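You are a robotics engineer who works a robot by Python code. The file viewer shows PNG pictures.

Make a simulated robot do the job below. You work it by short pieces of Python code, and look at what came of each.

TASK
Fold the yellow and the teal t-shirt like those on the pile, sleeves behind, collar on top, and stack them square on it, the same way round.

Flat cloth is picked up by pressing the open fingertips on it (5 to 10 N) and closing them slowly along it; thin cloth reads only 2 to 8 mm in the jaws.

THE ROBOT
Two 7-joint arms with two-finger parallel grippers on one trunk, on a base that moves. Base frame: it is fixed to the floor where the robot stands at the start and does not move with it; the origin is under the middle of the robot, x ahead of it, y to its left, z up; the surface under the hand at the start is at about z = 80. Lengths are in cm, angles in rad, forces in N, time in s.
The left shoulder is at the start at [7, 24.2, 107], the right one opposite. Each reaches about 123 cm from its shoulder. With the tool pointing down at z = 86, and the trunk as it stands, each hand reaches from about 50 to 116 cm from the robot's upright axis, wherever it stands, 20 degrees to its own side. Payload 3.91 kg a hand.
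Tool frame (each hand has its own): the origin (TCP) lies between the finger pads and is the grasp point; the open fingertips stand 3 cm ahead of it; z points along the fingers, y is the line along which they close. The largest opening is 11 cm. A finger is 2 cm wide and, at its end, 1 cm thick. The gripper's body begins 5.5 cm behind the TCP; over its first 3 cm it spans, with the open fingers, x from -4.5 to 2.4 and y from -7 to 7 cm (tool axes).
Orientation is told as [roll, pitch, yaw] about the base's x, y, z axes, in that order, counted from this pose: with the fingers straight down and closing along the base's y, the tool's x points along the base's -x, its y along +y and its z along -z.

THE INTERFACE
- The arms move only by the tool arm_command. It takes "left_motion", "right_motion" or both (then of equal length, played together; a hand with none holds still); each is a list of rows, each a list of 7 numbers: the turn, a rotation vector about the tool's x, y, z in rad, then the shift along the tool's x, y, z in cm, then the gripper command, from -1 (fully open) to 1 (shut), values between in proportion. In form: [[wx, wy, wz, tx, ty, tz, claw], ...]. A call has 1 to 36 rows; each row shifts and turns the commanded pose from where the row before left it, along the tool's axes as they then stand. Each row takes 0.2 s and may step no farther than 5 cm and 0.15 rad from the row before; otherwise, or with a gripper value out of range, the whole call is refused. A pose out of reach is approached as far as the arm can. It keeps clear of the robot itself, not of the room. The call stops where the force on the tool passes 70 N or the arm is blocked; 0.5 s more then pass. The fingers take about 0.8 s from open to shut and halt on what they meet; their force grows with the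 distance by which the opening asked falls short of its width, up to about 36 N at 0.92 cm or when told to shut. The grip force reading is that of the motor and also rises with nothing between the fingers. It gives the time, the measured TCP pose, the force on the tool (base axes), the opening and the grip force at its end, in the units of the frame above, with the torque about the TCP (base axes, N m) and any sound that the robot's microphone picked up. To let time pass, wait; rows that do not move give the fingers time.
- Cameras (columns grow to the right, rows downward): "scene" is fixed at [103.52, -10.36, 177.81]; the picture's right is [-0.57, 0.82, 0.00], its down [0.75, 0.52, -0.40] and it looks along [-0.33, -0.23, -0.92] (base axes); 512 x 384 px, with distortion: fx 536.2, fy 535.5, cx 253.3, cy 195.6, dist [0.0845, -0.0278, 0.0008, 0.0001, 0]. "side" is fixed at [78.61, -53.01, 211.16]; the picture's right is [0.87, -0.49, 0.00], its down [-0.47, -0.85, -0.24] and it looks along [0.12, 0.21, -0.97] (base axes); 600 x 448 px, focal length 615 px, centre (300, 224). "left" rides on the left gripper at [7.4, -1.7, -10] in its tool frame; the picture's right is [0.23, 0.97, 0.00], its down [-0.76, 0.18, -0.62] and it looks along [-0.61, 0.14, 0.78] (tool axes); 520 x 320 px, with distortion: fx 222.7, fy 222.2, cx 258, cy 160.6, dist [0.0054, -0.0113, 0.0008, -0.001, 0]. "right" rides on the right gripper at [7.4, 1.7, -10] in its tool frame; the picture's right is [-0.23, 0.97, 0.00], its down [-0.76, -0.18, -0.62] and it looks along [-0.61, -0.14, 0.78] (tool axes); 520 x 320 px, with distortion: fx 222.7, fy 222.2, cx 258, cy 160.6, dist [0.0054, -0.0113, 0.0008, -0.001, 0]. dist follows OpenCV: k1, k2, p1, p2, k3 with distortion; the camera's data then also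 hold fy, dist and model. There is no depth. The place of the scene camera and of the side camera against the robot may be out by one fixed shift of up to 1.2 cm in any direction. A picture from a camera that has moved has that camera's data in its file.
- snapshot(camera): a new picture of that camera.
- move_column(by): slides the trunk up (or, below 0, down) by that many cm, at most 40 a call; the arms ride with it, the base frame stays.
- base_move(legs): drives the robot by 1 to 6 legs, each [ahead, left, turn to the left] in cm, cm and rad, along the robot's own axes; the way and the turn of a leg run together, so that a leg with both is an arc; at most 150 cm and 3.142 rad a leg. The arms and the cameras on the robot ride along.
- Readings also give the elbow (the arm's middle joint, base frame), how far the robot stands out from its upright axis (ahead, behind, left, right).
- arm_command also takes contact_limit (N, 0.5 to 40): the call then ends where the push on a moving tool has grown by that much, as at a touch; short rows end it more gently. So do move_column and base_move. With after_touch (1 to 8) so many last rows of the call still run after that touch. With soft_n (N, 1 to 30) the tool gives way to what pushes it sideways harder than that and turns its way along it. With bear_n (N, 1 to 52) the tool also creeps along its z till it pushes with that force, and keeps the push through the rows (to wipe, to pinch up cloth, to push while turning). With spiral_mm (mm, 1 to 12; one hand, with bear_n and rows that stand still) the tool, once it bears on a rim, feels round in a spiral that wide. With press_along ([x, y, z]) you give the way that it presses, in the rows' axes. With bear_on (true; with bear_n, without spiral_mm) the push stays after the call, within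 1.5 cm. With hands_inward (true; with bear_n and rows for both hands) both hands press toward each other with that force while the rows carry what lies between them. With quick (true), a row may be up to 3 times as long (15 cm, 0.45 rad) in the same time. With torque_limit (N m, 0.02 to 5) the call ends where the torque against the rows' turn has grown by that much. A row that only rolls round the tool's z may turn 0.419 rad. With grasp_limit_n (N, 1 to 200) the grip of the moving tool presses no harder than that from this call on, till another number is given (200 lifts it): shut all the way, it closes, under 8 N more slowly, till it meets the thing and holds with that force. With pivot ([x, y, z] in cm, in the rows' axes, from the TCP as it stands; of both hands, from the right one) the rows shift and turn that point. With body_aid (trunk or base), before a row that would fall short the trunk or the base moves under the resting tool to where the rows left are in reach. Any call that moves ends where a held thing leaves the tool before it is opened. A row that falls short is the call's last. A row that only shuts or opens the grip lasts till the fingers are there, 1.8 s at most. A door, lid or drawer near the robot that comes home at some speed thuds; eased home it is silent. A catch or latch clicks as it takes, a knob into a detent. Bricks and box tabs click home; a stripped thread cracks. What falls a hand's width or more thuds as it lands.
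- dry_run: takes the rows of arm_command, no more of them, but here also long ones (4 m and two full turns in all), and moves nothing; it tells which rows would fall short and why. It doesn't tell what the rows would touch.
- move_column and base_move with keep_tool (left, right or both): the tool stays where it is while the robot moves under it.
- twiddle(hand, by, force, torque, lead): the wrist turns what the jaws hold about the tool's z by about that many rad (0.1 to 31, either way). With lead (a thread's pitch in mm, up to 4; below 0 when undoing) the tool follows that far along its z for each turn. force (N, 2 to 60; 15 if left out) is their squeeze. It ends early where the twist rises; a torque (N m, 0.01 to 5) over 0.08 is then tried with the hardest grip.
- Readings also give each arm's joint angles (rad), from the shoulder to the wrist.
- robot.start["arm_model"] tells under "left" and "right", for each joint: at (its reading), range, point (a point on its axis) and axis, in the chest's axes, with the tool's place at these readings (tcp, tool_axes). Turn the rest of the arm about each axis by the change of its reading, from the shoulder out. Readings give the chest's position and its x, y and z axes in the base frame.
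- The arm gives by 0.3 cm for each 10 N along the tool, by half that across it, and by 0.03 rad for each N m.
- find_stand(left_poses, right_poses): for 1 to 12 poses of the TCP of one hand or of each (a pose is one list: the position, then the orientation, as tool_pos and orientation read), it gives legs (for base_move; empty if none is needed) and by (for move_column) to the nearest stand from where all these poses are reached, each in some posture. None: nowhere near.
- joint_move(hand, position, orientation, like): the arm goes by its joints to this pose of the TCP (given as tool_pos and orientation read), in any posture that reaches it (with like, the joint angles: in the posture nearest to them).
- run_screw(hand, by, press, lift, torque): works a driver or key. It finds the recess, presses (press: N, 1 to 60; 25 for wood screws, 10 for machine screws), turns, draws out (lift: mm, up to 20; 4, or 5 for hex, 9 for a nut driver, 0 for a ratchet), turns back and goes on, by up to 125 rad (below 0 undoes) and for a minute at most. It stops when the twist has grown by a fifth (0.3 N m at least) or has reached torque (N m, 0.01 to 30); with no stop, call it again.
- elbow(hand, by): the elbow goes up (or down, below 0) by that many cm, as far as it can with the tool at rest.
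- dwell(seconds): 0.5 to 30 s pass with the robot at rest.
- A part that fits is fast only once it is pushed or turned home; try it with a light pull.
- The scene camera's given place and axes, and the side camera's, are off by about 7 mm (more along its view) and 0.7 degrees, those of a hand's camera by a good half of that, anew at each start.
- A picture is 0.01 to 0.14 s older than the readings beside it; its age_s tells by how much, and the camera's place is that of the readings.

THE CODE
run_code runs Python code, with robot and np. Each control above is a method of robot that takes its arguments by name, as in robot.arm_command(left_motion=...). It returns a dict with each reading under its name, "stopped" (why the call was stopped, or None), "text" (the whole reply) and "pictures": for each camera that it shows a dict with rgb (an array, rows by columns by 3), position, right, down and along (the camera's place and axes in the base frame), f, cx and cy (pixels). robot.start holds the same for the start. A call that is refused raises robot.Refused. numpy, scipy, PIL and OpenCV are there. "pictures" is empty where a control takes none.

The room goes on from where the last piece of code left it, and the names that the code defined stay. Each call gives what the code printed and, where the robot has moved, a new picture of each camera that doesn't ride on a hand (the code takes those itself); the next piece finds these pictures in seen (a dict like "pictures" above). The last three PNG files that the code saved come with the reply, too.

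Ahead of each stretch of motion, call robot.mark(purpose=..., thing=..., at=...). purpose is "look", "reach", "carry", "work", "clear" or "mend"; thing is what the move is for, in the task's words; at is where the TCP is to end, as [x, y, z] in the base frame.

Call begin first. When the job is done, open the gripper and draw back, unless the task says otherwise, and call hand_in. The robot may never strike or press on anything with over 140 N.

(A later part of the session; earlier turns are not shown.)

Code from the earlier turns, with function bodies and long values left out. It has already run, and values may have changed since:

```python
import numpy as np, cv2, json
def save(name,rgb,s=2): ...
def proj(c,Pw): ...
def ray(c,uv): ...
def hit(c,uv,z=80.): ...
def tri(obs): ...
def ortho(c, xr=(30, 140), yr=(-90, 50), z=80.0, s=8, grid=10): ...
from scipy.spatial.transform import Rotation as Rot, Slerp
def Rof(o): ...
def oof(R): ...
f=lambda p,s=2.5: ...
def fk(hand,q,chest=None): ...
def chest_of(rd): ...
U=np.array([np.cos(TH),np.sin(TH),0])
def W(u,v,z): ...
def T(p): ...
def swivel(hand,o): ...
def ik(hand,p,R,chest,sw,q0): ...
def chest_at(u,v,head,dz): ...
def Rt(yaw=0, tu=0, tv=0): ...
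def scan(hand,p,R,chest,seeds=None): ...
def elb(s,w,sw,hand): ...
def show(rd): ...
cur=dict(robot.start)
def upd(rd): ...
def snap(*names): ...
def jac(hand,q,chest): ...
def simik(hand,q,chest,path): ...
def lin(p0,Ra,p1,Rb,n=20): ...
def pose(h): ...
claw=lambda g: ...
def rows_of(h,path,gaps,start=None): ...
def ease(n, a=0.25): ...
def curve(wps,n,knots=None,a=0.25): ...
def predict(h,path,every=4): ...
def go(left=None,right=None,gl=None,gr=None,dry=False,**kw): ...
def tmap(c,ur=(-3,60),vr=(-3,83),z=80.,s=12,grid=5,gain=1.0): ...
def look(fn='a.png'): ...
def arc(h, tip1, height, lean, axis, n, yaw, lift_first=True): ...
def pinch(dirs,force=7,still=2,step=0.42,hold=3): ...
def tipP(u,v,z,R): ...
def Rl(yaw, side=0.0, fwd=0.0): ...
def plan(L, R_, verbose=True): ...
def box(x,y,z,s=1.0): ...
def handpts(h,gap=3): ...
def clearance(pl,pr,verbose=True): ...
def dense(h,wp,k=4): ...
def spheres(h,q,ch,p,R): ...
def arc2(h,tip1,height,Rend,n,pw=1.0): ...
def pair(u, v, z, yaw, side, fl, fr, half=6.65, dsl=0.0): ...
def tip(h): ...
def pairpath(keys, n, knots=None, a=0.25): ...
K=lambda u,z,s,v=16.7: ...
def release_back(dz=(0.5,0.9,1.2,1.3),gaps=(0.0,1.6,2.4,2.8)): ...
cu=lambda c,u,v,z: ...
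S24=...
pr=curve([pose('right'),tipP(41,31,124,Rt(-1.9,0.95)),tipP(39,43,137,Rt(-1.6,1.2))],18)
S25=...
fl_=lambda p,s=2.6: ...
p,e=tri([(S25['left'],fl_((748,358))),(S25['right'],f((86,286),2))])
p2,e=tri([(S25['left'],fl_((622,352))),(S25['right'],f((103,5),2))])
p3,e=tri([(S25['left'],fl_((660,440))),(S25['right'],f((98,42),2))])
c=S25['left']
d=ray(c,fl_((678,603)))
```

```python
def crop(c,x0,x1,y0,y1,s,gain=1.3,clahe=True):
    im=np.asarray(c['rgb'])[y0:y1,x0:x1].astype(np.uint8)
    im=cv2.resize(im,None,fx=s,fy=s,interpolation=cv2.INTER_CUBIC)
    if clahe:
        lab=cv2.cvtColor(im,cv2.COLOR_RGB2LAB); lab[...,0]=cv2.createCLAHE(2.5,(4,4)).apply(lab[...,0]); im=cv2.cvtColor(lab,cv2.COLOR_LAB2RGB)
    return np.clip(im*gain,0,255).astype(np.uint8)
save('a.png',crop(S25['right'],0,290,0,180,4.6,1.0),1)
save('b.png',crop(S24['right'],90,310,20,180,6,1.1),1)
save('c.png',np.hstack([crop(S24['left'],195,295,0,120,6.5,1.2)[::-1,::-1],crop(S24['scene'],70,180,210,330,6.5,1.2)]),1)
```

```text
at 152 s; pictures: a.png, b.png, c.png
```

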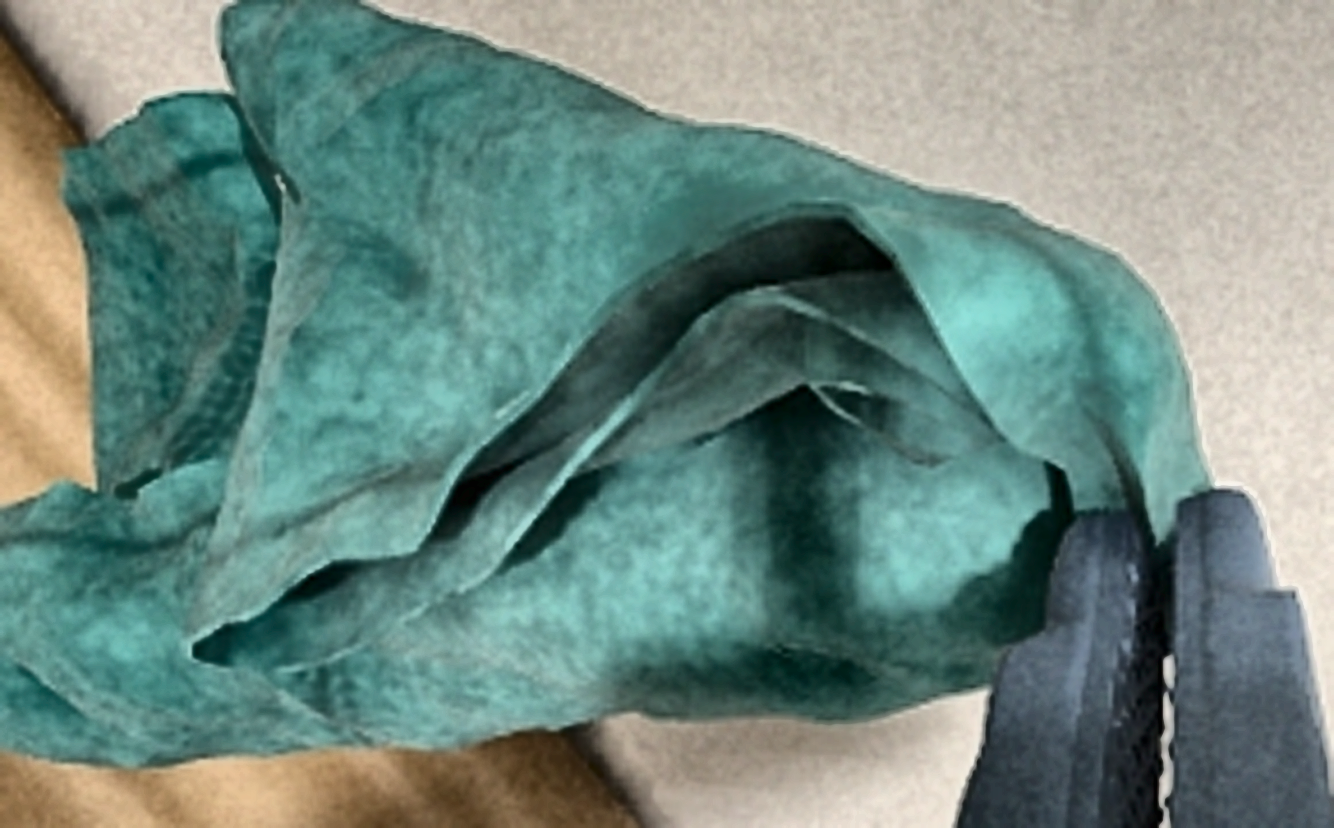

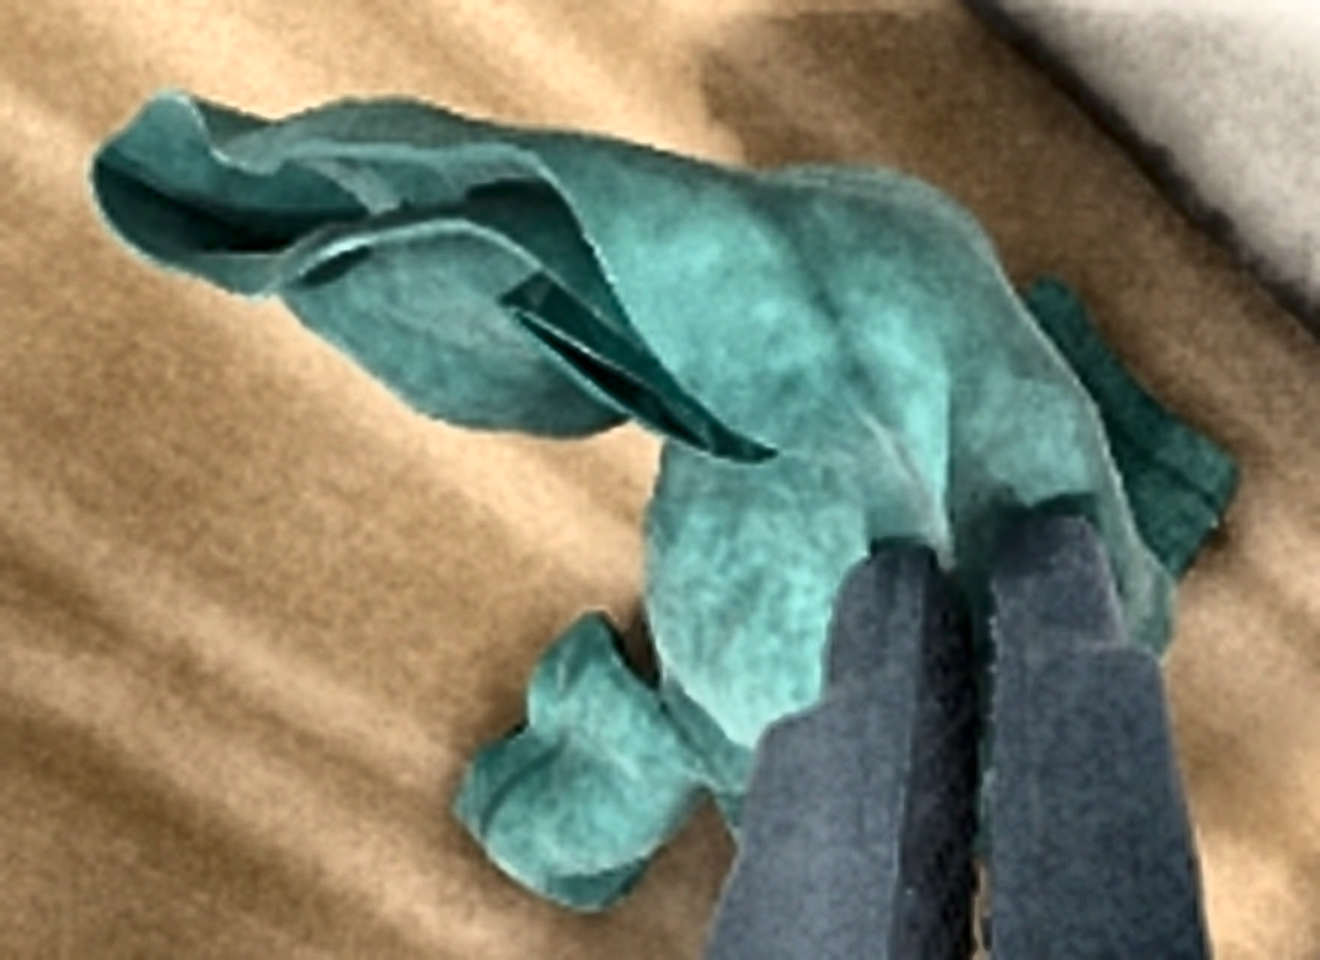

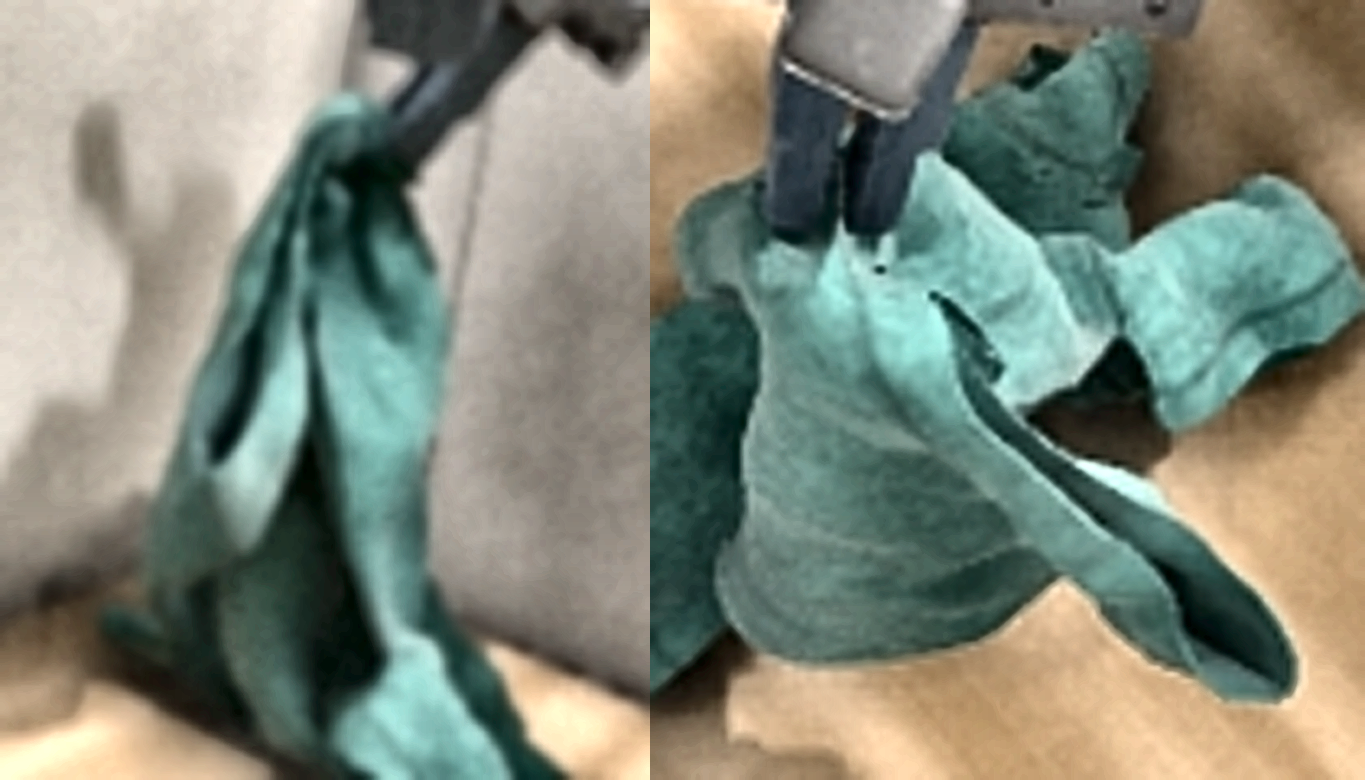

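```python
p,e=tri([(S25['right'],np.array((184.8,45.))),(S25['side'],np.array((286.,83.))),(S25['scene'],np.array((235.5,274.)))]); print('bulge',T(p).round(1),e)
Rz=lambda a: Rot.from_euler('z',a).as_matrix()
RR2=Rz(-0.65)@Rt(-1.6,0.95); n=18
pr=curve([pose('right'),tipP(42,52,130,RR2)],n)
pl=curve([pose('left'),tipP(26,62,115,Rl(-0.3,0,1.3))],n)
c=clearance(pl,pr); go(pl,pr,np.linspace(2.8,5,n),dry=True)
pl2=pl+lin(*pl[-1],*tipP(40,57,117,Rl(-0.1,0,1.4)),6); pr2=pr+[pr[-1]]*6
c=clearance(pl2,pr2); go(pl2,pr2,dry=True)
```

```text
bulge [ 36.2  48.7 135.6] [array([-1.9, 10.6]), array([-3. , -3.7]), array([-5.3,  2.5])]
clear: arms -1.7 (row 17), right wall 27.1 (row 0), back wall 14.3, above table 16.2
left rows 18 max step 0.71 0.056
left elbow end [ -6. 115. 107.] min v 114.7 min z 107.1 q end [ 0.66  0.49 -1.14  2.19 -0.27 -1.24  1.08] margin [1.81 0.89 0.99 0.28 2.2  0.77 1.92] err 0.0
right rows 18 max step 0.87 0.048
right elbow end [ -1.  46. 105.] min v 31.9 min z 102.6 q end [ 0.68 -0.01 -0.35  1.89 -0.58 -1.89  2.22] margin [1.72 0.39 2.21 0.33 2.28 0.11 0.78] err 0.0
every row is in reach
clear: arms -4.0 (row 23), right wall 27.1 (row 0), back wall 14.3, above table 16.2
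left rows 24 max step 2.5 0.056
left elbow end [ -0. 104. 108.] min v 103.8 min z 107.0 q end [ 0.76  0.27 -1.1   1.85 -0.42 -1.24  1.15] margin [1.81 0.68 0.99 0.28 2.2  0.76 1.85] err 0.0
right rows 24 max step 0.87 0.048
right elbow end [ -1.  46. 105.] min v 31.9 min z 102.6 q end [ 0.68 -0.01 -0.35  1.89 -0.58 -1.89  2.22] margin [1.72 0.39 2.21 0.33 2.28 0.11 0.78] err 0.0
every row is in reach
at 153 s; pictures: scene, side
```

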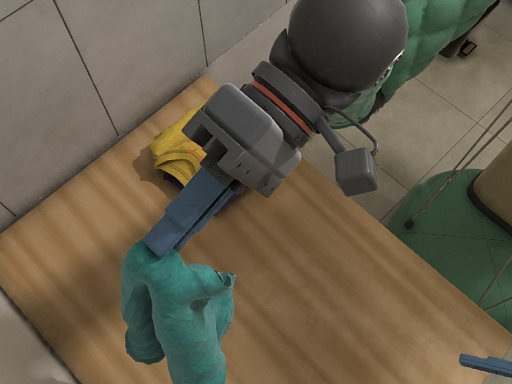

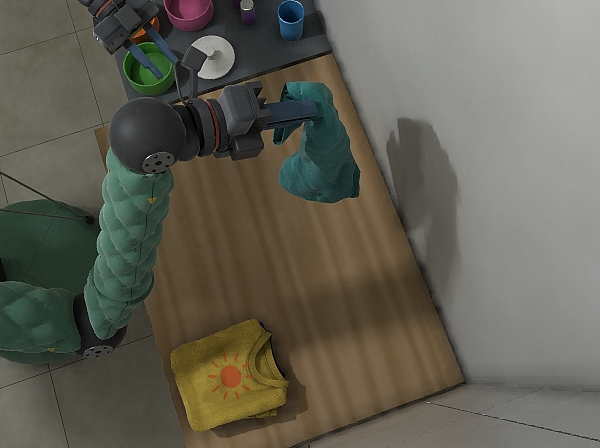

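```python
import contextlib
@contextlib.contextmanager
def with_swivel(h,sw):
    ch=chest_of(cur); old=cur[h+'_joint angles']; t,R,o=fk(h,old,ch); q,e=ik(h,t,R,ch,sw,np.array(old))
    print('swivel',round(swivel(h,o),2),'->',sw,'elbow',T(fk(h,q,ch)[2][3]).round(),'dz',round(fk(h,q,ch)[2][3][2]-o[3][2],1),'e',round(e,2))
    cur[h+'_joint angles']=list(q)
    try: yield
    finally: cur[h+'_joint angles']=old
for sw in (0.6,0.75):
    with with_swivel('right',sw):
        c=clearance(pl2,pr2); print(c[[0,9,17,23]].round(1)); predict('right',pr)
```

```text
swivel 0.26 -> 0.6 elbow [ -6.  18. 109.] dz 6.2 e 0.0
clear: arms 1.2 (row 23), right wall 13.6 (row 0), back wall 14.3, above table 20.6
[[32.2 13.6 18.2 22.4]
 [16.3 23.1 15.8 22.2]
 [ 4.1 30.2 14.3 20.7]
 [ 1.2 30.2 14.3 21.4]]
right elbow end [  3.  35. 110.] min v 18.4 min z 108.5 q end [ 0.79  0.2  -0.56  1.89 -0.32 -2.01  2.48] margin [1.79 0.6  2.01 0.33 2.54 0.   0.53] err 0.0
swivel 0.26 -> 0.75 elbow [ -6.  13. 113.] dz 10.4 e 0.0
clear: arms 0.2 (row 23), right wall 8.5 (row 0), back wall 14.3, above table 20.6
[[32.2  8.5 18.2 26.5]
 [18.1 18.5 15.8 25.5]
 [ 3.1 32.  14.3 20.7]
 [ 0.2 32.  14.3 21.4]]
right elbow end [  2.  37. 109.] min v 13.2 min z 108.5 q end [ 0.77  0.17 -0.52  1.89 -0.37 -1.99  2.43] margin [1.85 0.57 1.92 0.33 2.49 0.02 0.44] err 0.0
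at 153 s; pictures: none, as the robot has not moved
```

```python
RR2=Rz(-0.3)@Rt(-1.6,1.2); n=14
pr=curve([pose('right'),tipP(41,60,136,RR2)],n)
c=clearance(None,pr); go(right=pr,dry=True)
out=predict('right',pr); keep=dict(cur)
cur['right_joint angles']=list(out[-1][0]); cur['right_tool_pos']=list(pr[-1][0]); cur['right_orientation']=list(oof(RR2))
B=np.array([41,60,136])+np.r_[Rz(-0.3)[:2,:2]@np.array([-5.2,2.8]),-14.1]; print('B',B.round(1))
hd=0.35; dv=np.array([np.cos(hd),np.sin(hd),0]); RLb=Rl(hd,0,1.45)
plx=curve([pose('left'),tipP(*(B-12*dv+[0,3,0]),Rl(hd-.2,0,1.35)),tipP(*(B+2.5*dv+[0,0,1.3]),RLb)],24)
for sw in (0.9,1.2,1.4):
    with with_swivel('right',sw): c=clearance(plx,None)
predict('left',plx)
cur.clear(); cur.update(keep)
```

```text
clear: arms 10.8 (row 13), right wall 27.2 (row 0), back wall 15.8, above table 16.2
right rows 14 max step 1.56 0.027
right elbow end [ -2.  46. 104.] min v 32.0 min z 102.6 q end [ 0.66 -0.01 -0.44  2.01 -0.49 -1.65  2.1 ] margin [1.72 0.39 2.12 0.33 2.38 0.36 0.9 ] err 0.0
every row is in reach
right elbow end [ -2.  46. 104.] min v 32.0 min z 102.6 q end [ 0.66 -0.01 -0.44  2.01 -0.49 -1.65  2.1 ] margin [1.72 0.39 2.12 0.33 2.38 0.36 0.9 ] err 0.0
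B [ 36.9  64.2 121.9]
swivel 0.26 -> 0.9 elbow [  6.  25. 119.] dz 14.4 e 0.0
clear: arms 0.9 (row 21), right wall 20.7 (row 0), back wall 15.8, above table 21.8
swivel 0.26 -> 1.2 elbow [  9.  20. 130.] dz 25.3 e 0.0
clear: arms 3.4 (row 22), right wall 14.9 (row 0), back wall 15.8, above table 21.8
swivel 0.26 -> 1.4 elbow [  9.  18. 135.] dz 31.0 e 1.52
clear: arms 3.4 (row 22), right wall 13.3 (row 0), back wall 15.8, above table 21.8
left elbow end [  4. 103. 112.] min v 103.0 min z 108.2 q end [ 0.86  0.26 -1.14  1.86 -0.55 -1.71  1.23] margin [1.85 0.66 1.   0.22 2.2  0.21 1.77] err 0.0
at 153 s; pictures: scene, side
```

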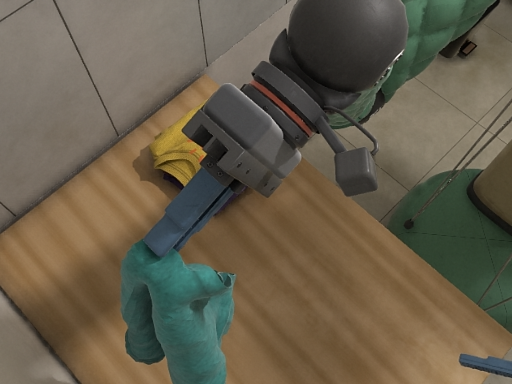

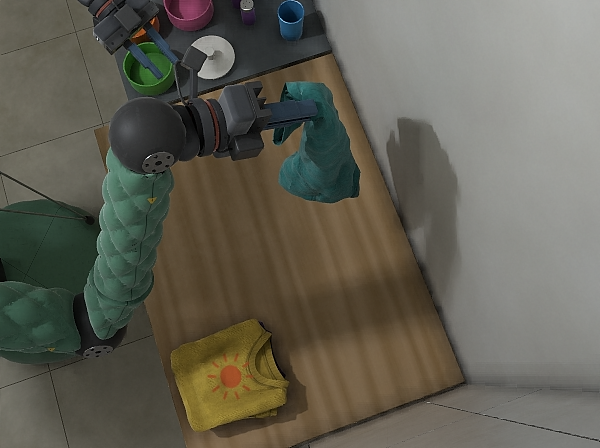

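```python
go(right=pr)
rd=upd(robot.elbow(hand='right',by=25))
pl=curve([pose('left'),tipP(24,65,118,Rl(-0.3,0,1.3)),tipP(*(B-11*dv+[0,0.5,0.8]),Rl(hd-.05,0,1.45))],15)
c=clearance(pl,None); g=np.linspace(2.8,5,15); g=np.minimum(5,2.8+0.45*np.arange(1,16))
if go(pl,None,g,dry=True) and c[:,0].min()>2:
    robot.mark(purpose='reach',thing='teal t-shirt, second hem corner',at=list(W(*B)))
    go(pl,None,g)
    S26=look(); S26.update(snap('scene','side'))
    save('a.png',np.clip(S26['left']['rgb'][::-1,::-1]*1.2,0,255),2.6); save('c.png',np.clip(S26['right']['rgb']*1.2,0,255),2.6)
```

```text
t 156.5 stopped None
  left uvz [ 20.03  72.07 111.79] ori [-0.002, -1.101, -1.278] F [-2.7, -2.2, -5.1] gap 2.79 gF 0.1 elbow [ -6. 133. 130.] q [ 1.12  0.92 -1.58  2.18  0.66 -0.37  0.53]
  right uvz [ 38.39  60.82 137.04] ori [1.197, 0.023, -2.061] F [-1.1, -0.2, -0.3] gap 0.46 gF 35.8 elbow [ -2.  46. 104.] q [ 0.66 -0.02 -0.44  2.01 -0.49 -1.64  2.09]
t 158.9 stopped None
  left uvz [ 20.02  72.07 111.8 ] ori [-0.002, -1.101, -1.278] F [-2.6, -2.0, -5.2] gap 2.79 gF 0.0 elbow [ -6. 133. 130.] q [ 1.13  0.92 -1.58  2.18  0.66 -0.37  0.52]
  right uvz [ 38.38  60.84 137.08] ori [1.196, 0.023, -2.061] F [-1.3, 0.2, -0.1] gap 0.46 gF 35.7 elbow [  8.  20. 128.] q [ 1.19  0.51 -1.13  2.01  0.1  -1.8   2.88]
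clear: arms 4.4 (row 14), right wall 15.5 (row 0), back wall 15.7, above table 19.2
left rows 15 max step 1.46 0.117
left elbow end [ -1. 100. 106.] min v 99.7 min z 105.6 q end [ 0.73  0.2  -1.17  2.06 -0.72 -1.83  1.12] margin [1.84 0.6  1.02 0.21 2.15 0.17 1.89] err 0.0
every row is in reach
t 163.2 stopped None
  left uvz [ 23.74  60.08 123.19] ori [0.011, -1.454, 0.112] F [-4.1, -3.5, -3.6] gap 4.97 gF 0.0 elbow [ -4.  99. 104.] q [ 0.66  0.18 -1.12  2.07 -0.78 -1.78  1.06]
  right uvz [ 38.38  60.59 137.06] ori [1.196, 0.024, -2.061] F [-1.1, 0.0, -0.1] gap 0.46 gF 36.1 elbow [  8.  20. 128.] q [ 1.19  0.51 -1.13  2.01  0.1  -1.8   2.88]
at 163 s; pictures: scene, side, a.png, c.png
```

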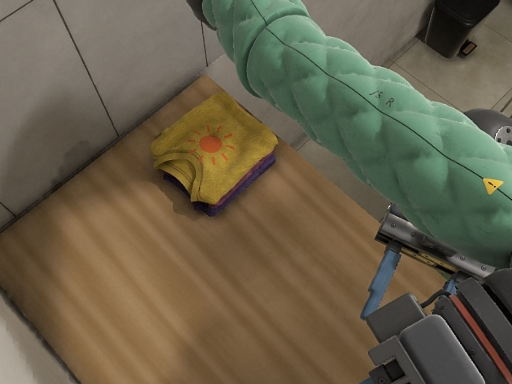

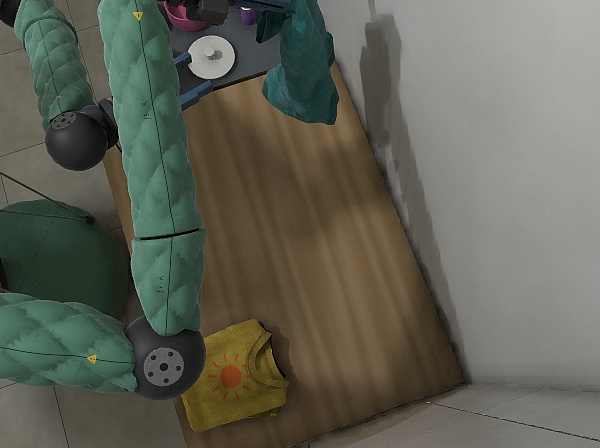

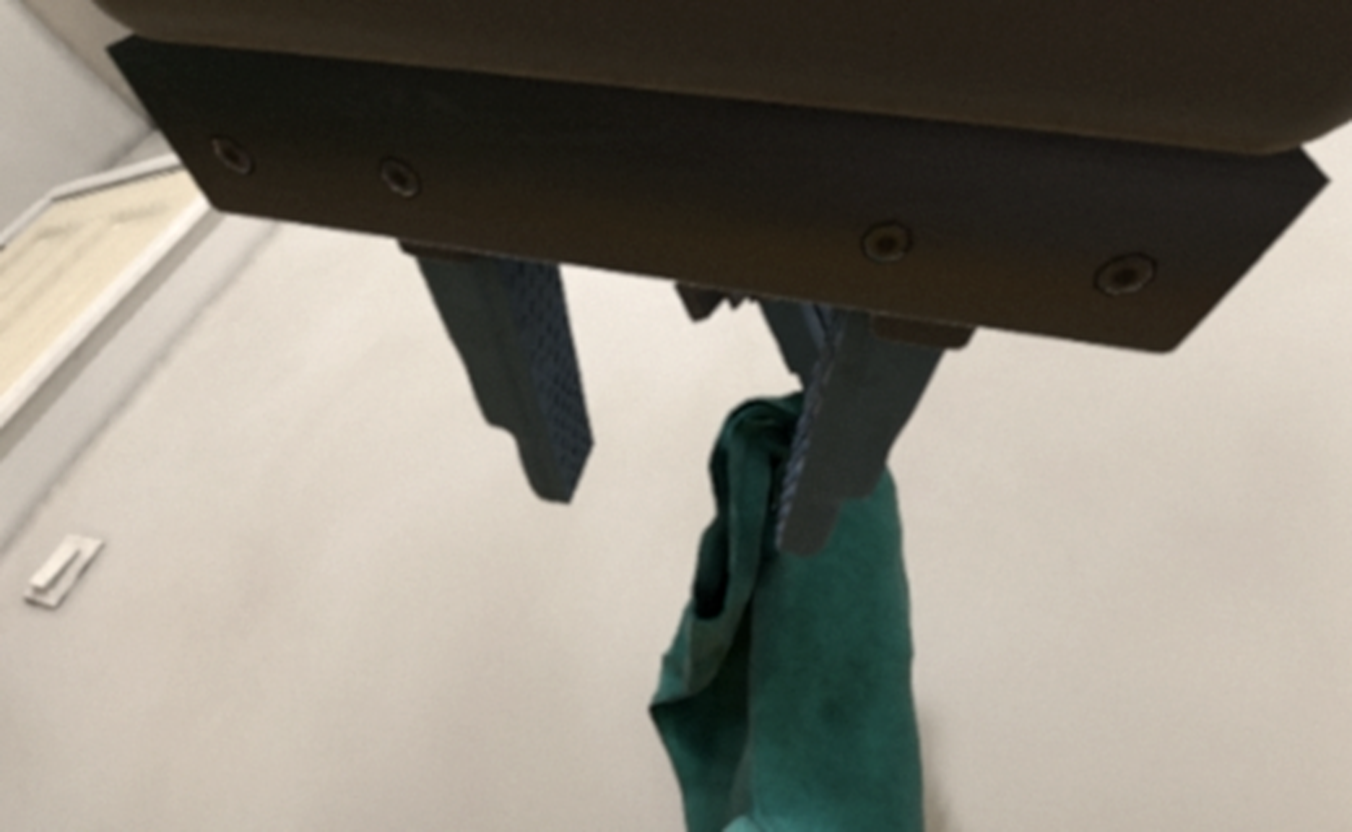

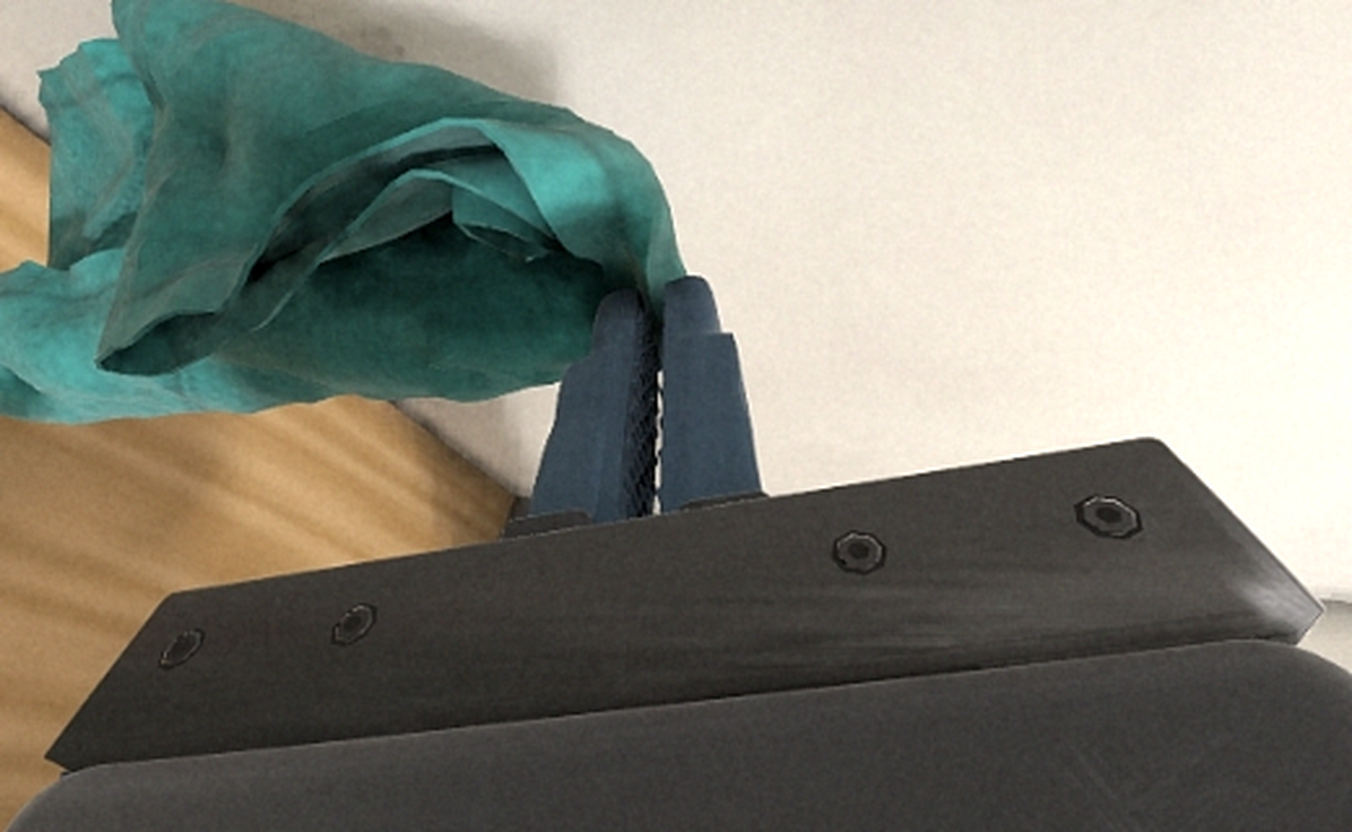

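```python
p,e=tri([(S26['left'],fl_((650,710))),(S26['right'],f((98,362),2.6))]); Bm=T(p); print('B',Bm.round(1),e)
p,e=tri([(S26['left'],fl_((650,710))),(S26['right'],f((98,362),2.6)),(S26['side'],np.array((258.,41.)))]); print('B3',T(p).round(1),e)
for nm,a,b in [('seam',(683,790),(150,190)),('hem up',(697,612),(248,275)),('inner',(715,665),(190,370))]:
    p,e=tri([(S26['left'],fl_(a)),(S26['right'],f(b,2.6))]); print(nm,T(p).round(1),e)
print(tip('left').round(1))
```

```text
B [ 37.   64.1 118.8] [array([-6.5,  0.7]), array([-11.1,  -2.1])]
B3 [ 36.9  64.3 119.1] [array([-4.6,  4.2]), array([-14.3,  -2.5]), array([1.8, 2.2])]
seam [ 43.9  65.  116.2] [array([-0.5,  0.1]), array([-0.8, -0.3])]
hem up [ 40.2  64.2 123.5] [array([-5.6,  1.3]), array([-10.9,  -4.1])]
inner [ 37.9  62.5 120.9] [array([-3.1,  0.6]), array([-5. , -1.4])]
[ 26.6  61.  122.8]
at 163 s; pictures: none, as the robot has not moved
```

```python
for a in [(697,614),(708,616),(720,616)]:
    p,e=tri([(S26['left'],fl_(a)),(S26['right'],f((98,362),2.6))]); print(a,'B',T(p).round(1),e,proj(S26['side'],p)[0].round(1))
p,e=tri([(S26['left'],fl_((650,710))),(S26['right'],f((115,8),2.6))]); print('bend',T(p).round(1),e)
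im=crop(S26['left'],190,290,0,180,5,1.3)[::-1,::-1]
save('a.png',np.hstack([im,cv2.resize(crop(S26['side'],235,345,0,130,7,1.4),(762,900))]),1)
```

```text
(697, 614) B [ 36.7  64.  122.2] [array([ 4.1, -0.4]), array([8.3, 2.1])] [258.1  34.9]
(708, 616) B [ 36.8  63.7 122.2] [array([ 6.2, -0.7]), array([12.1,  3.3])] [259.   36.1]
(720, 616) B [ 36.8  63.5 122.2] [array([ 8.5, -0.9]), array([16.3,  4.7])] [259.8  37.2]
bend [ 46.6  69.  119.2] [array([ 2.1, -0. ]), array([4.8, 2.5])]
at 163 s; pictures: a.png
```

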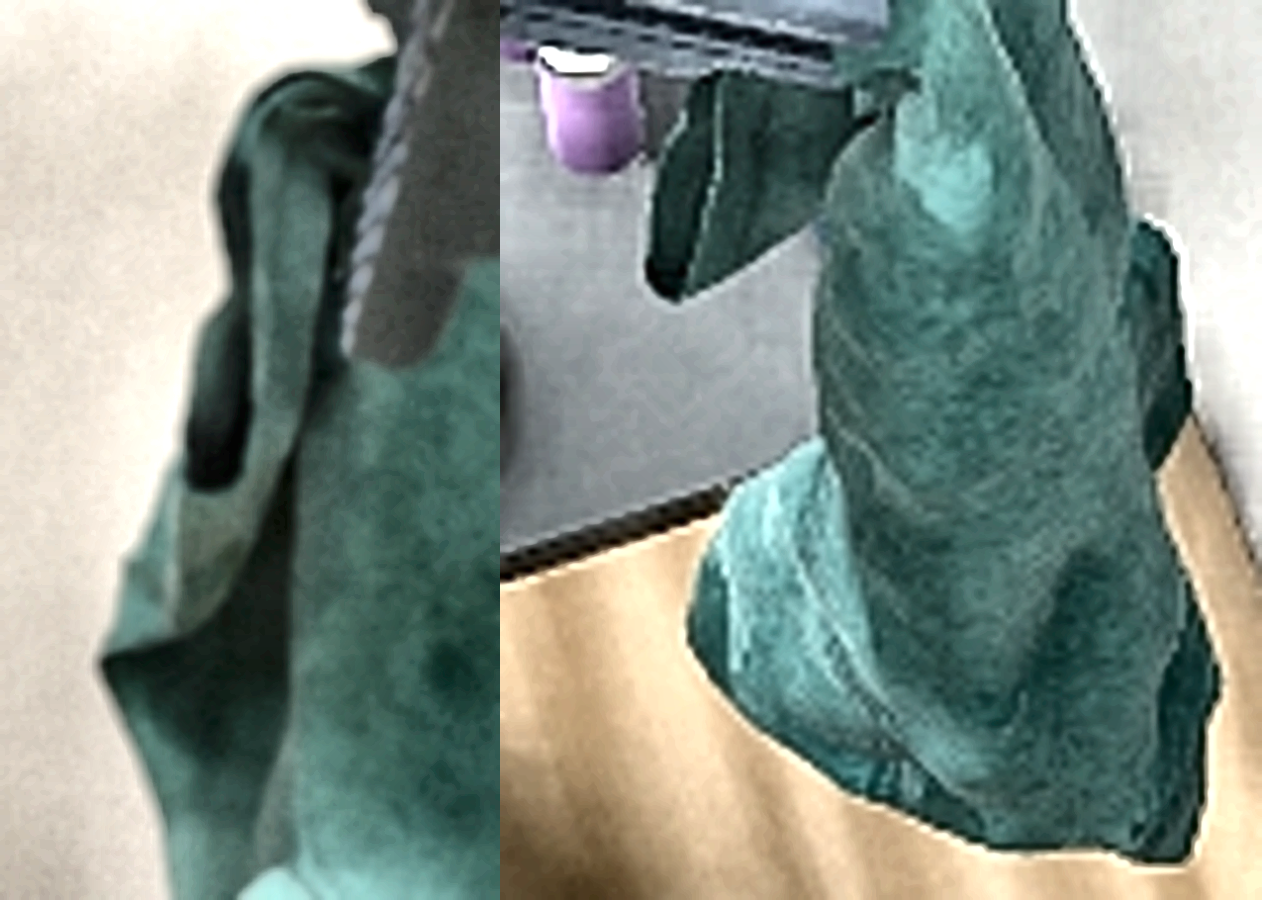

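```python
c=S26['left']; d=ray(c,fl_((706,617))); t=(36.7-T(c['position'])[0])/(d@U); Bm=T(c['position']+t*d); print(Bm.round(1))
Bm[1]=0.75*Bm[1]+0.25*64.3
hd=0.38; dv=np.array([np.cos(hd),np.sin(hd),0]); RLb=Rl(hd,0,1.48); tg=Bm+2.8*dv+[0,0,1.3]; print(tg.round(1))
pl=curve([pose('left'),tipP(*(tg-5*dv),RLb),tipP(*tg,RLb)],10)
c=clearance(pl,None)
if go(pl,dry=True) and c[:,0].min()>1:
    go(pl)
    S27=look(); save('a.png',np.vstack([np.clip(S27['left']['rgb'][::-1,::-1]*1.3,0,255),np.clip(S27['right']['rgb']*1.3,0,255)]),2)
```

```text
[ 36.7  63.1 122.3]
[ 39.3  64.5 123.6]
clear: arms 3.3 (row 9), right wall 15.3 (row 0), back wall 15.7, above table 17.4
left rows 10 max step 1.63 0.016
left elbow end [  0.  99. 107.] min v 97.8 min z 103.7 q end [ 0.75  0.18 -1.01  1.85 -0.7  -1.65  1.13] margin [1.82 0.57 1.46 0.45 2.09 0.23 1.87] err 0.0
every row is in reach
t 166.1 stopped None
  left uvz [ 36.46  63.35 123.71] ori [-0.005, -1.48, 0.204] F [-3.9, -3.4, -3.1] gap 4.97 gF 0.0 elbow [ -0.  99. 107.] q [ 0.74  0.19 -1.01  1.85 -0.71 -1.65  1.13]
  right uvz [ 38.4   60.59 137.05] ori [1.196, 0.024, -2.059] F [-1.2, -0.1, -0.2] gap 0.46 gF 36.4 elbow [  8.  20. 128.] q [ 1.19  0.51 -1.13  2.02  0.1  -1.81  2.88]
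at 166 s; pictures: scene, side, a.png
```

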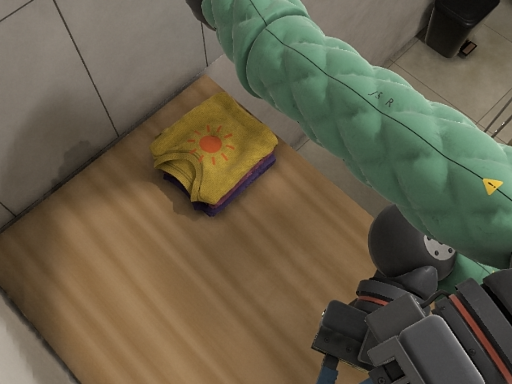

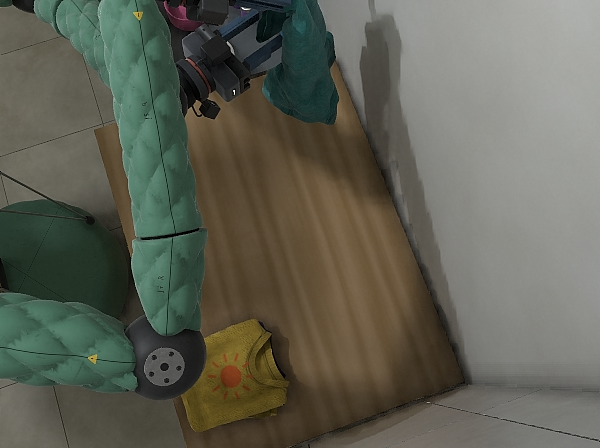

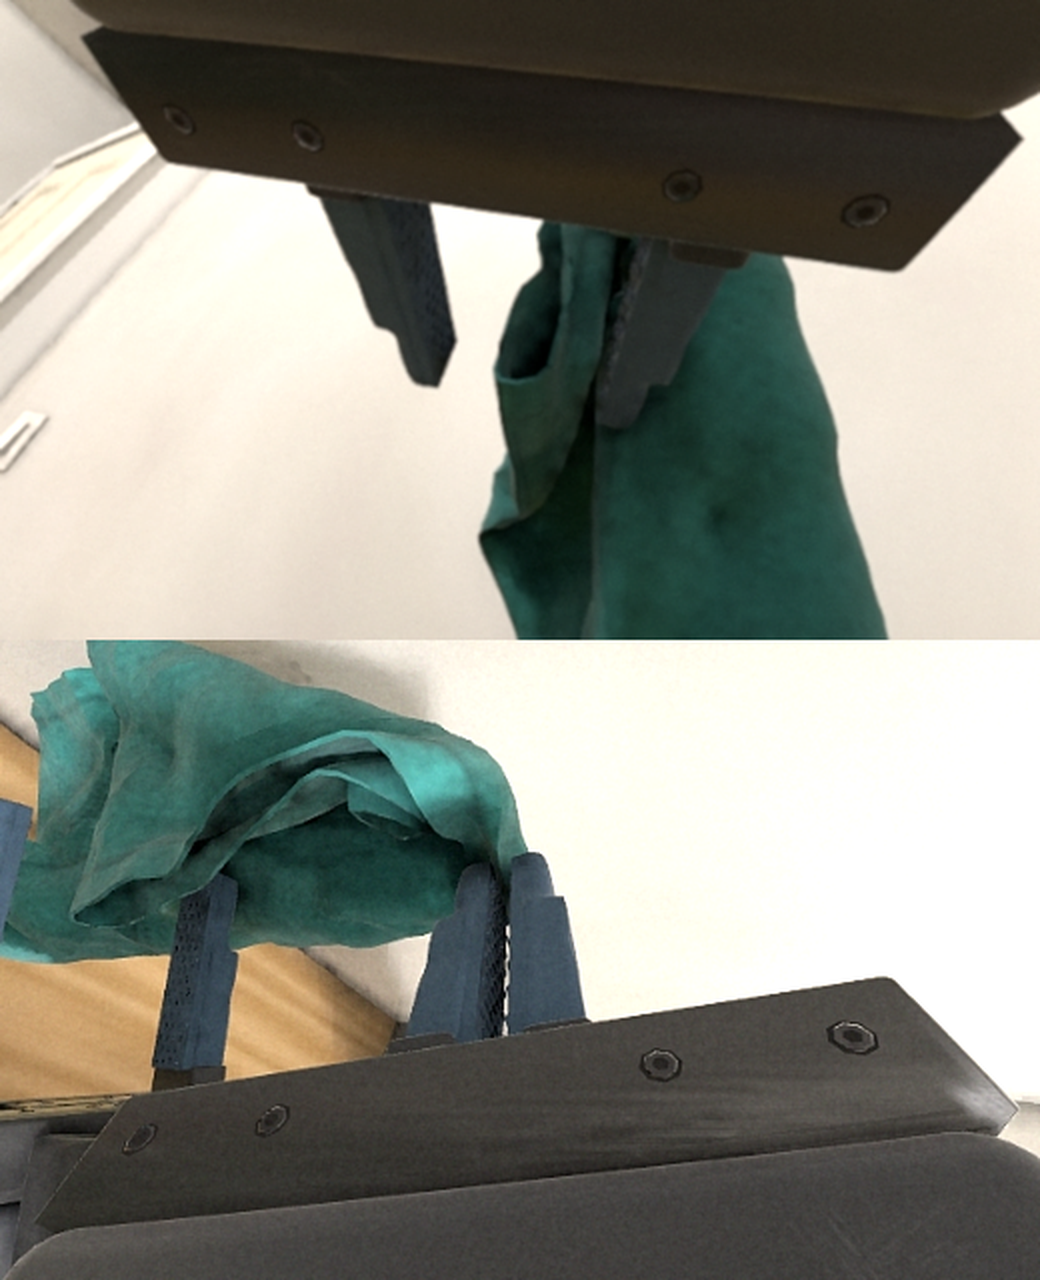

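```python
p,R=pose('left'); g=np.r_[3.8,2.6,1.5,0.6,0,0,0]
go([(p+0.4*R[:,2],R)]*7,None,g)
S28=look(); save('a.png',np.vstack([np.clip(S28['left']['rgb'][::-1,::-1]*1.3,0,255),np.clip(S28['right']['rgb']*1.3,0,255)]),2)
```

```text
t 168.0 stopped None
  left uvz [ 36.77  63.45 123.74] ori [0.035, -1.477, 0.164] F [-3.9, -3.5, -3.2] gap 0.26 gF 36.4 elbow [  0.  99. 107.] q [ 0.75  0.18 -1.01  1.85 -0.71 -1.64  1.13]
  right uvz [ 38.39  60.59 137.06] ori [1.196, 0.024, -2.061] F [-1.1, -0.1, -0.3] gap 0.46 gF 36.4 elbow [  8.  20. 128.] q [ 1.19  0.51 -1.13  2.02  0.1  -1.81  2.88]
at 168 s; pictures: scene, side, a.png
```

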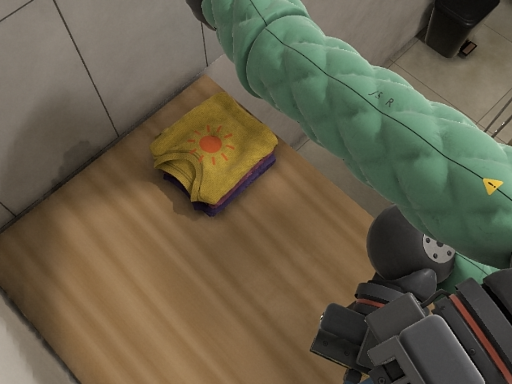

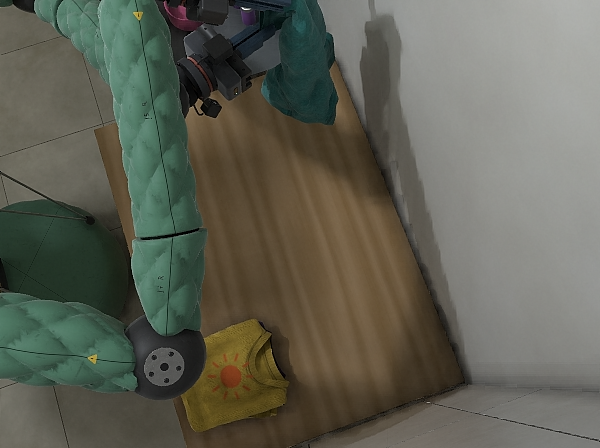

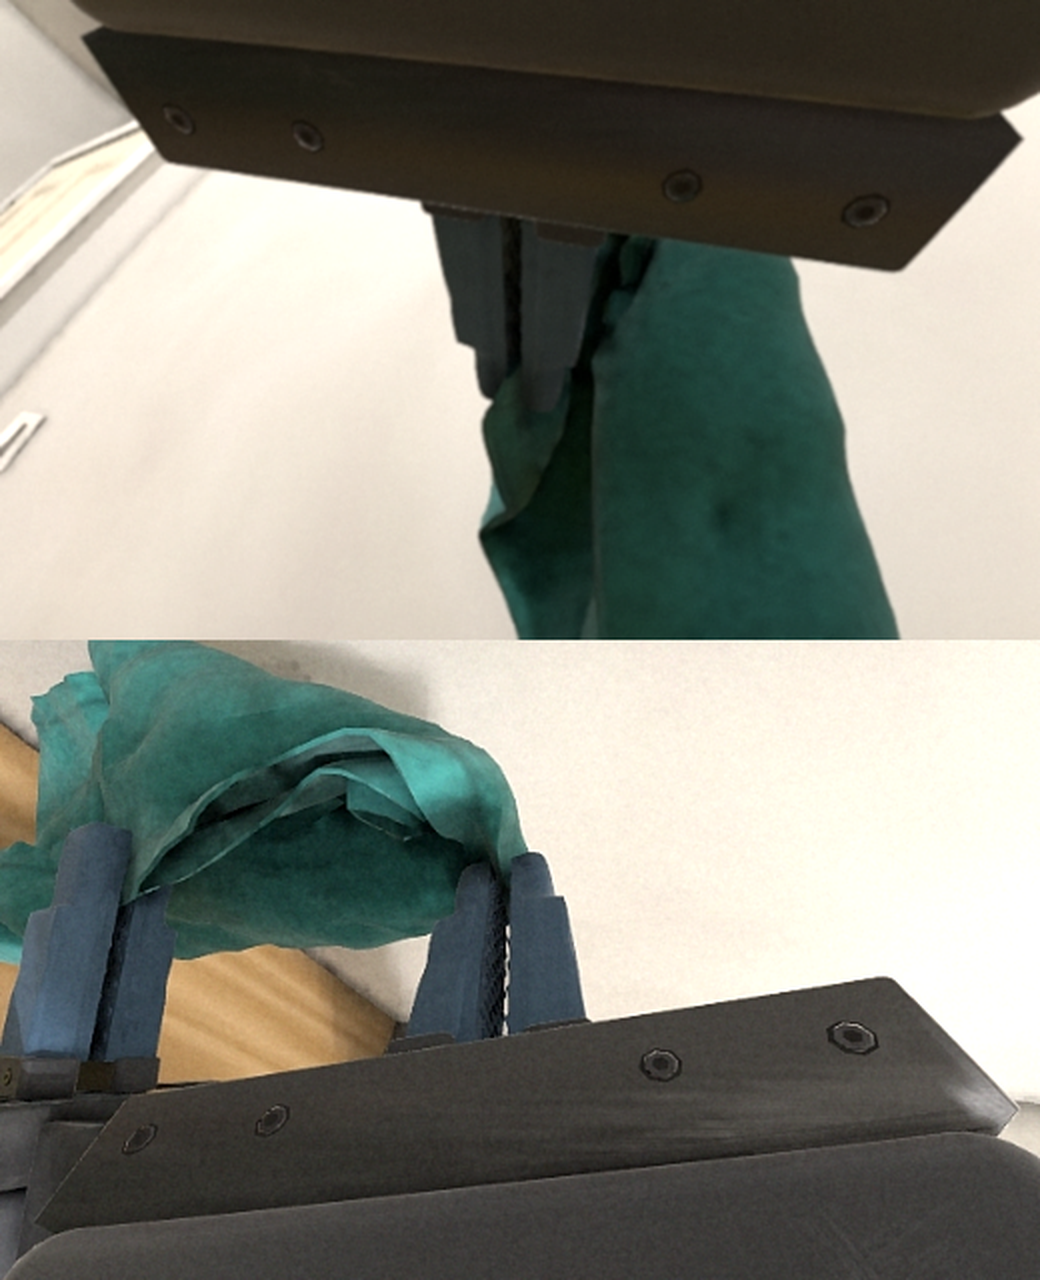

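```python
n=20
RLs=Rz(-0.35)@Rt(-np.pi/2,1.0); RRs=Rz(0.3)@Rt(-np.pi/2,1.0)
pl=curve([pose('left'),tipP(39,67.5,123.5,Rz(-0.1)@Rot.from_rotvec(U*0.55).as_matrix()@Rl(0,0,1.35)),tipP(36,68,128,RLs)],n,knots=[0,.5,1])
pr=curve([pose('right'),tipP(39.5,54,134,Rz(0.1)@Rt(-np.pi/2,1.12)),tipP(36,50,128,RRs)],n,knots=[0,.5,1])
print([round(np.linalg.norm((a[0]+3*a[1][:,2])-(b[0]+3*b[1][:,2])),1) for a,b in zip(pl,pr)])
c=clearance(pl,pr); ok=go(pl,pr,dry=True)
```

```text
[np.float64(13.5), np.float64(13.8), np.float64(14.1), np.float64(14.5), np.float64(15.0), np.float64(15.5), np.float64(16.0), np.float64(16.4), np.float64(16.8), np.float64(17.1), np.float64(17.3), np.float64(17.4), np.float64(17.4), np.float64(17.4), np.float64(17.4), np.float64(17.5), np.float64(17.6), np.float64(17.8), np.float64(17.9), np.float64(18.0)]
clear: arms 3.5 (row 0), right wall -3.1 (row 19), back wall 15.7, above table 20.6
left rows 20 max step 0.95 0.152
left elbow end [  6. 122. 135.] min v 99.1 min z 107.1 q end [ 1.31  0.66 -1.37  2.1   0.53 -1.23 -0.41] margin [1.65 0.59 1.2  0.41 2.17 0.36 1.89] err 0.0
right rows 20 max step 1.04 0.051
right elbow end [ -6.   2. 129.] min v 1.7 min z 128.1 q end [ 1.06  0.94 -1.05  2.18  0.62 -1.15  2.49] margin [1.78 0.92 1.44 0.33 2.25 0.2  0.14] err 0.0
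every row is in reach
at 168 s; pictures: scene, side
```

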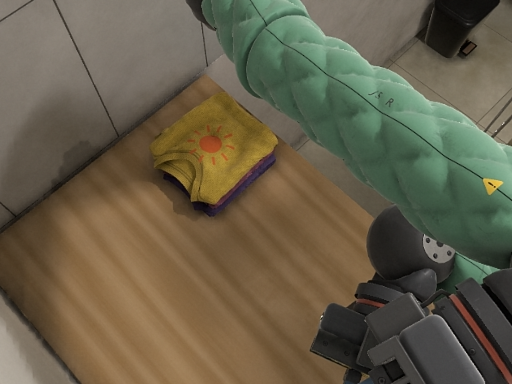

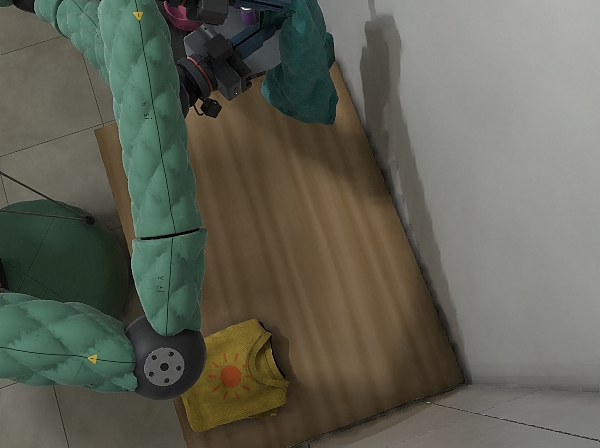

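```python
n=22
RLs=Rz(-0.4)@Rt(-np.pi/2,1.0); RRs=Rz(0.0)@Rt(-np.pi/2,1.05)
pl=curve([pose('left'),tipP(40,70.5,124.5,Rz(-0.1)@Rot.from_rotvec(U*0.62).as_matrix()@Rl(0,0,1.35)),tipP(39,74.5,130,RLs)],n,knots=[0,.5,1])
pr=curve([pose('right'),tipP(40.5,58,134,Rz(-0.12)@Rt(-np.pi/2,1.14)),tipP(39,56.5,130,RRs)],n,knots=[0,.5,1])
c=clearance(pl,pr); ok=go(pl,pr,dry=True)
if ok and c[:,1].min()>4 and c[:,0].min()>1.5:
    robot.mark(purpose='work',thing='teal t-shirt, spread the hem',at=list(pl[-1][0]))
    go(pl,pr)
    rd=upd(robot.elbow(hand='right',by=-22))
    S29=look(); S29.update(snap('scene','side')); save('b.png',crop(S29['side'],150,400,0,200,5,1.3),1)
```

```text
clear: arms 3.2 (row 5), right wall 6.8 (row 21), back wall 15.7, above table 20.6
left rows 22 max step 1.02 0.135
left elbow end [  2. 128. 137.] min v 99.1 min z 107.1 q end [ 1.36  0.79 -1.37  2.07  0.65 -1.07 -0.53] margin [1.61 0.59 1.2  0.42 2.17 0.36 1.89] err 0.0
right rows 22 max step 0.52 0.022
right elbow end [  3.  12. 127.] min v 11.6 min z 126.6 q end [ 1.1   0.69 -1.08  2.11  0.35 -1.51  2.72] margin [1.78 0.91 1.44 0.4  2.51 0.2  0.13] err 0.0
every row is in reach
t 172.8 stopped None
  left uvz [ 36.72  75.71 131.58] ori [1.002, -0.009, -2.147] F [-3.3, -4.0, -4.2] gap 0.26 gF 35.8 elbow [  2. 128. 138.] q [ 1.38  0.79 -1.39  2.07  0.64 -1.05 -0.51]
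  right uvz [ 36.38  56.71 131.39] ori [1.056, 0.003, -1.752] F [-0.8, 1.6, 0.0] gap 0.46 gF 35.3 elbow [  1.  15. 120.] q [ 0.94  0.61 -0.89  2.11  0.26 -1.54  2.58]
t 175.4 stopped None
  left uvz [ 36.75  75.67 131.57] ori [1.005, -0.005, -2.154] F [-2.8, -4.2, -4.2] gap 0.26 gF 36.0 elbow [  2. 128. 138.] q [ 1.38  0.78 -1.4   2.07  0.64 -1.05 -0.52]
  right uvz [ 36.4   56.74 131.44] ori [1.056, 0.002, -1.754] F [-0.8, 1.3, 0.0] gap 0.46 gF 35.8 elbow [ -7.  45. 100.] q [ 0.53 -0.01 -0.26  2.11 -0.14 -1.59  1.79]
at 176 s; pictures: scene, side, a.png, b.png
```

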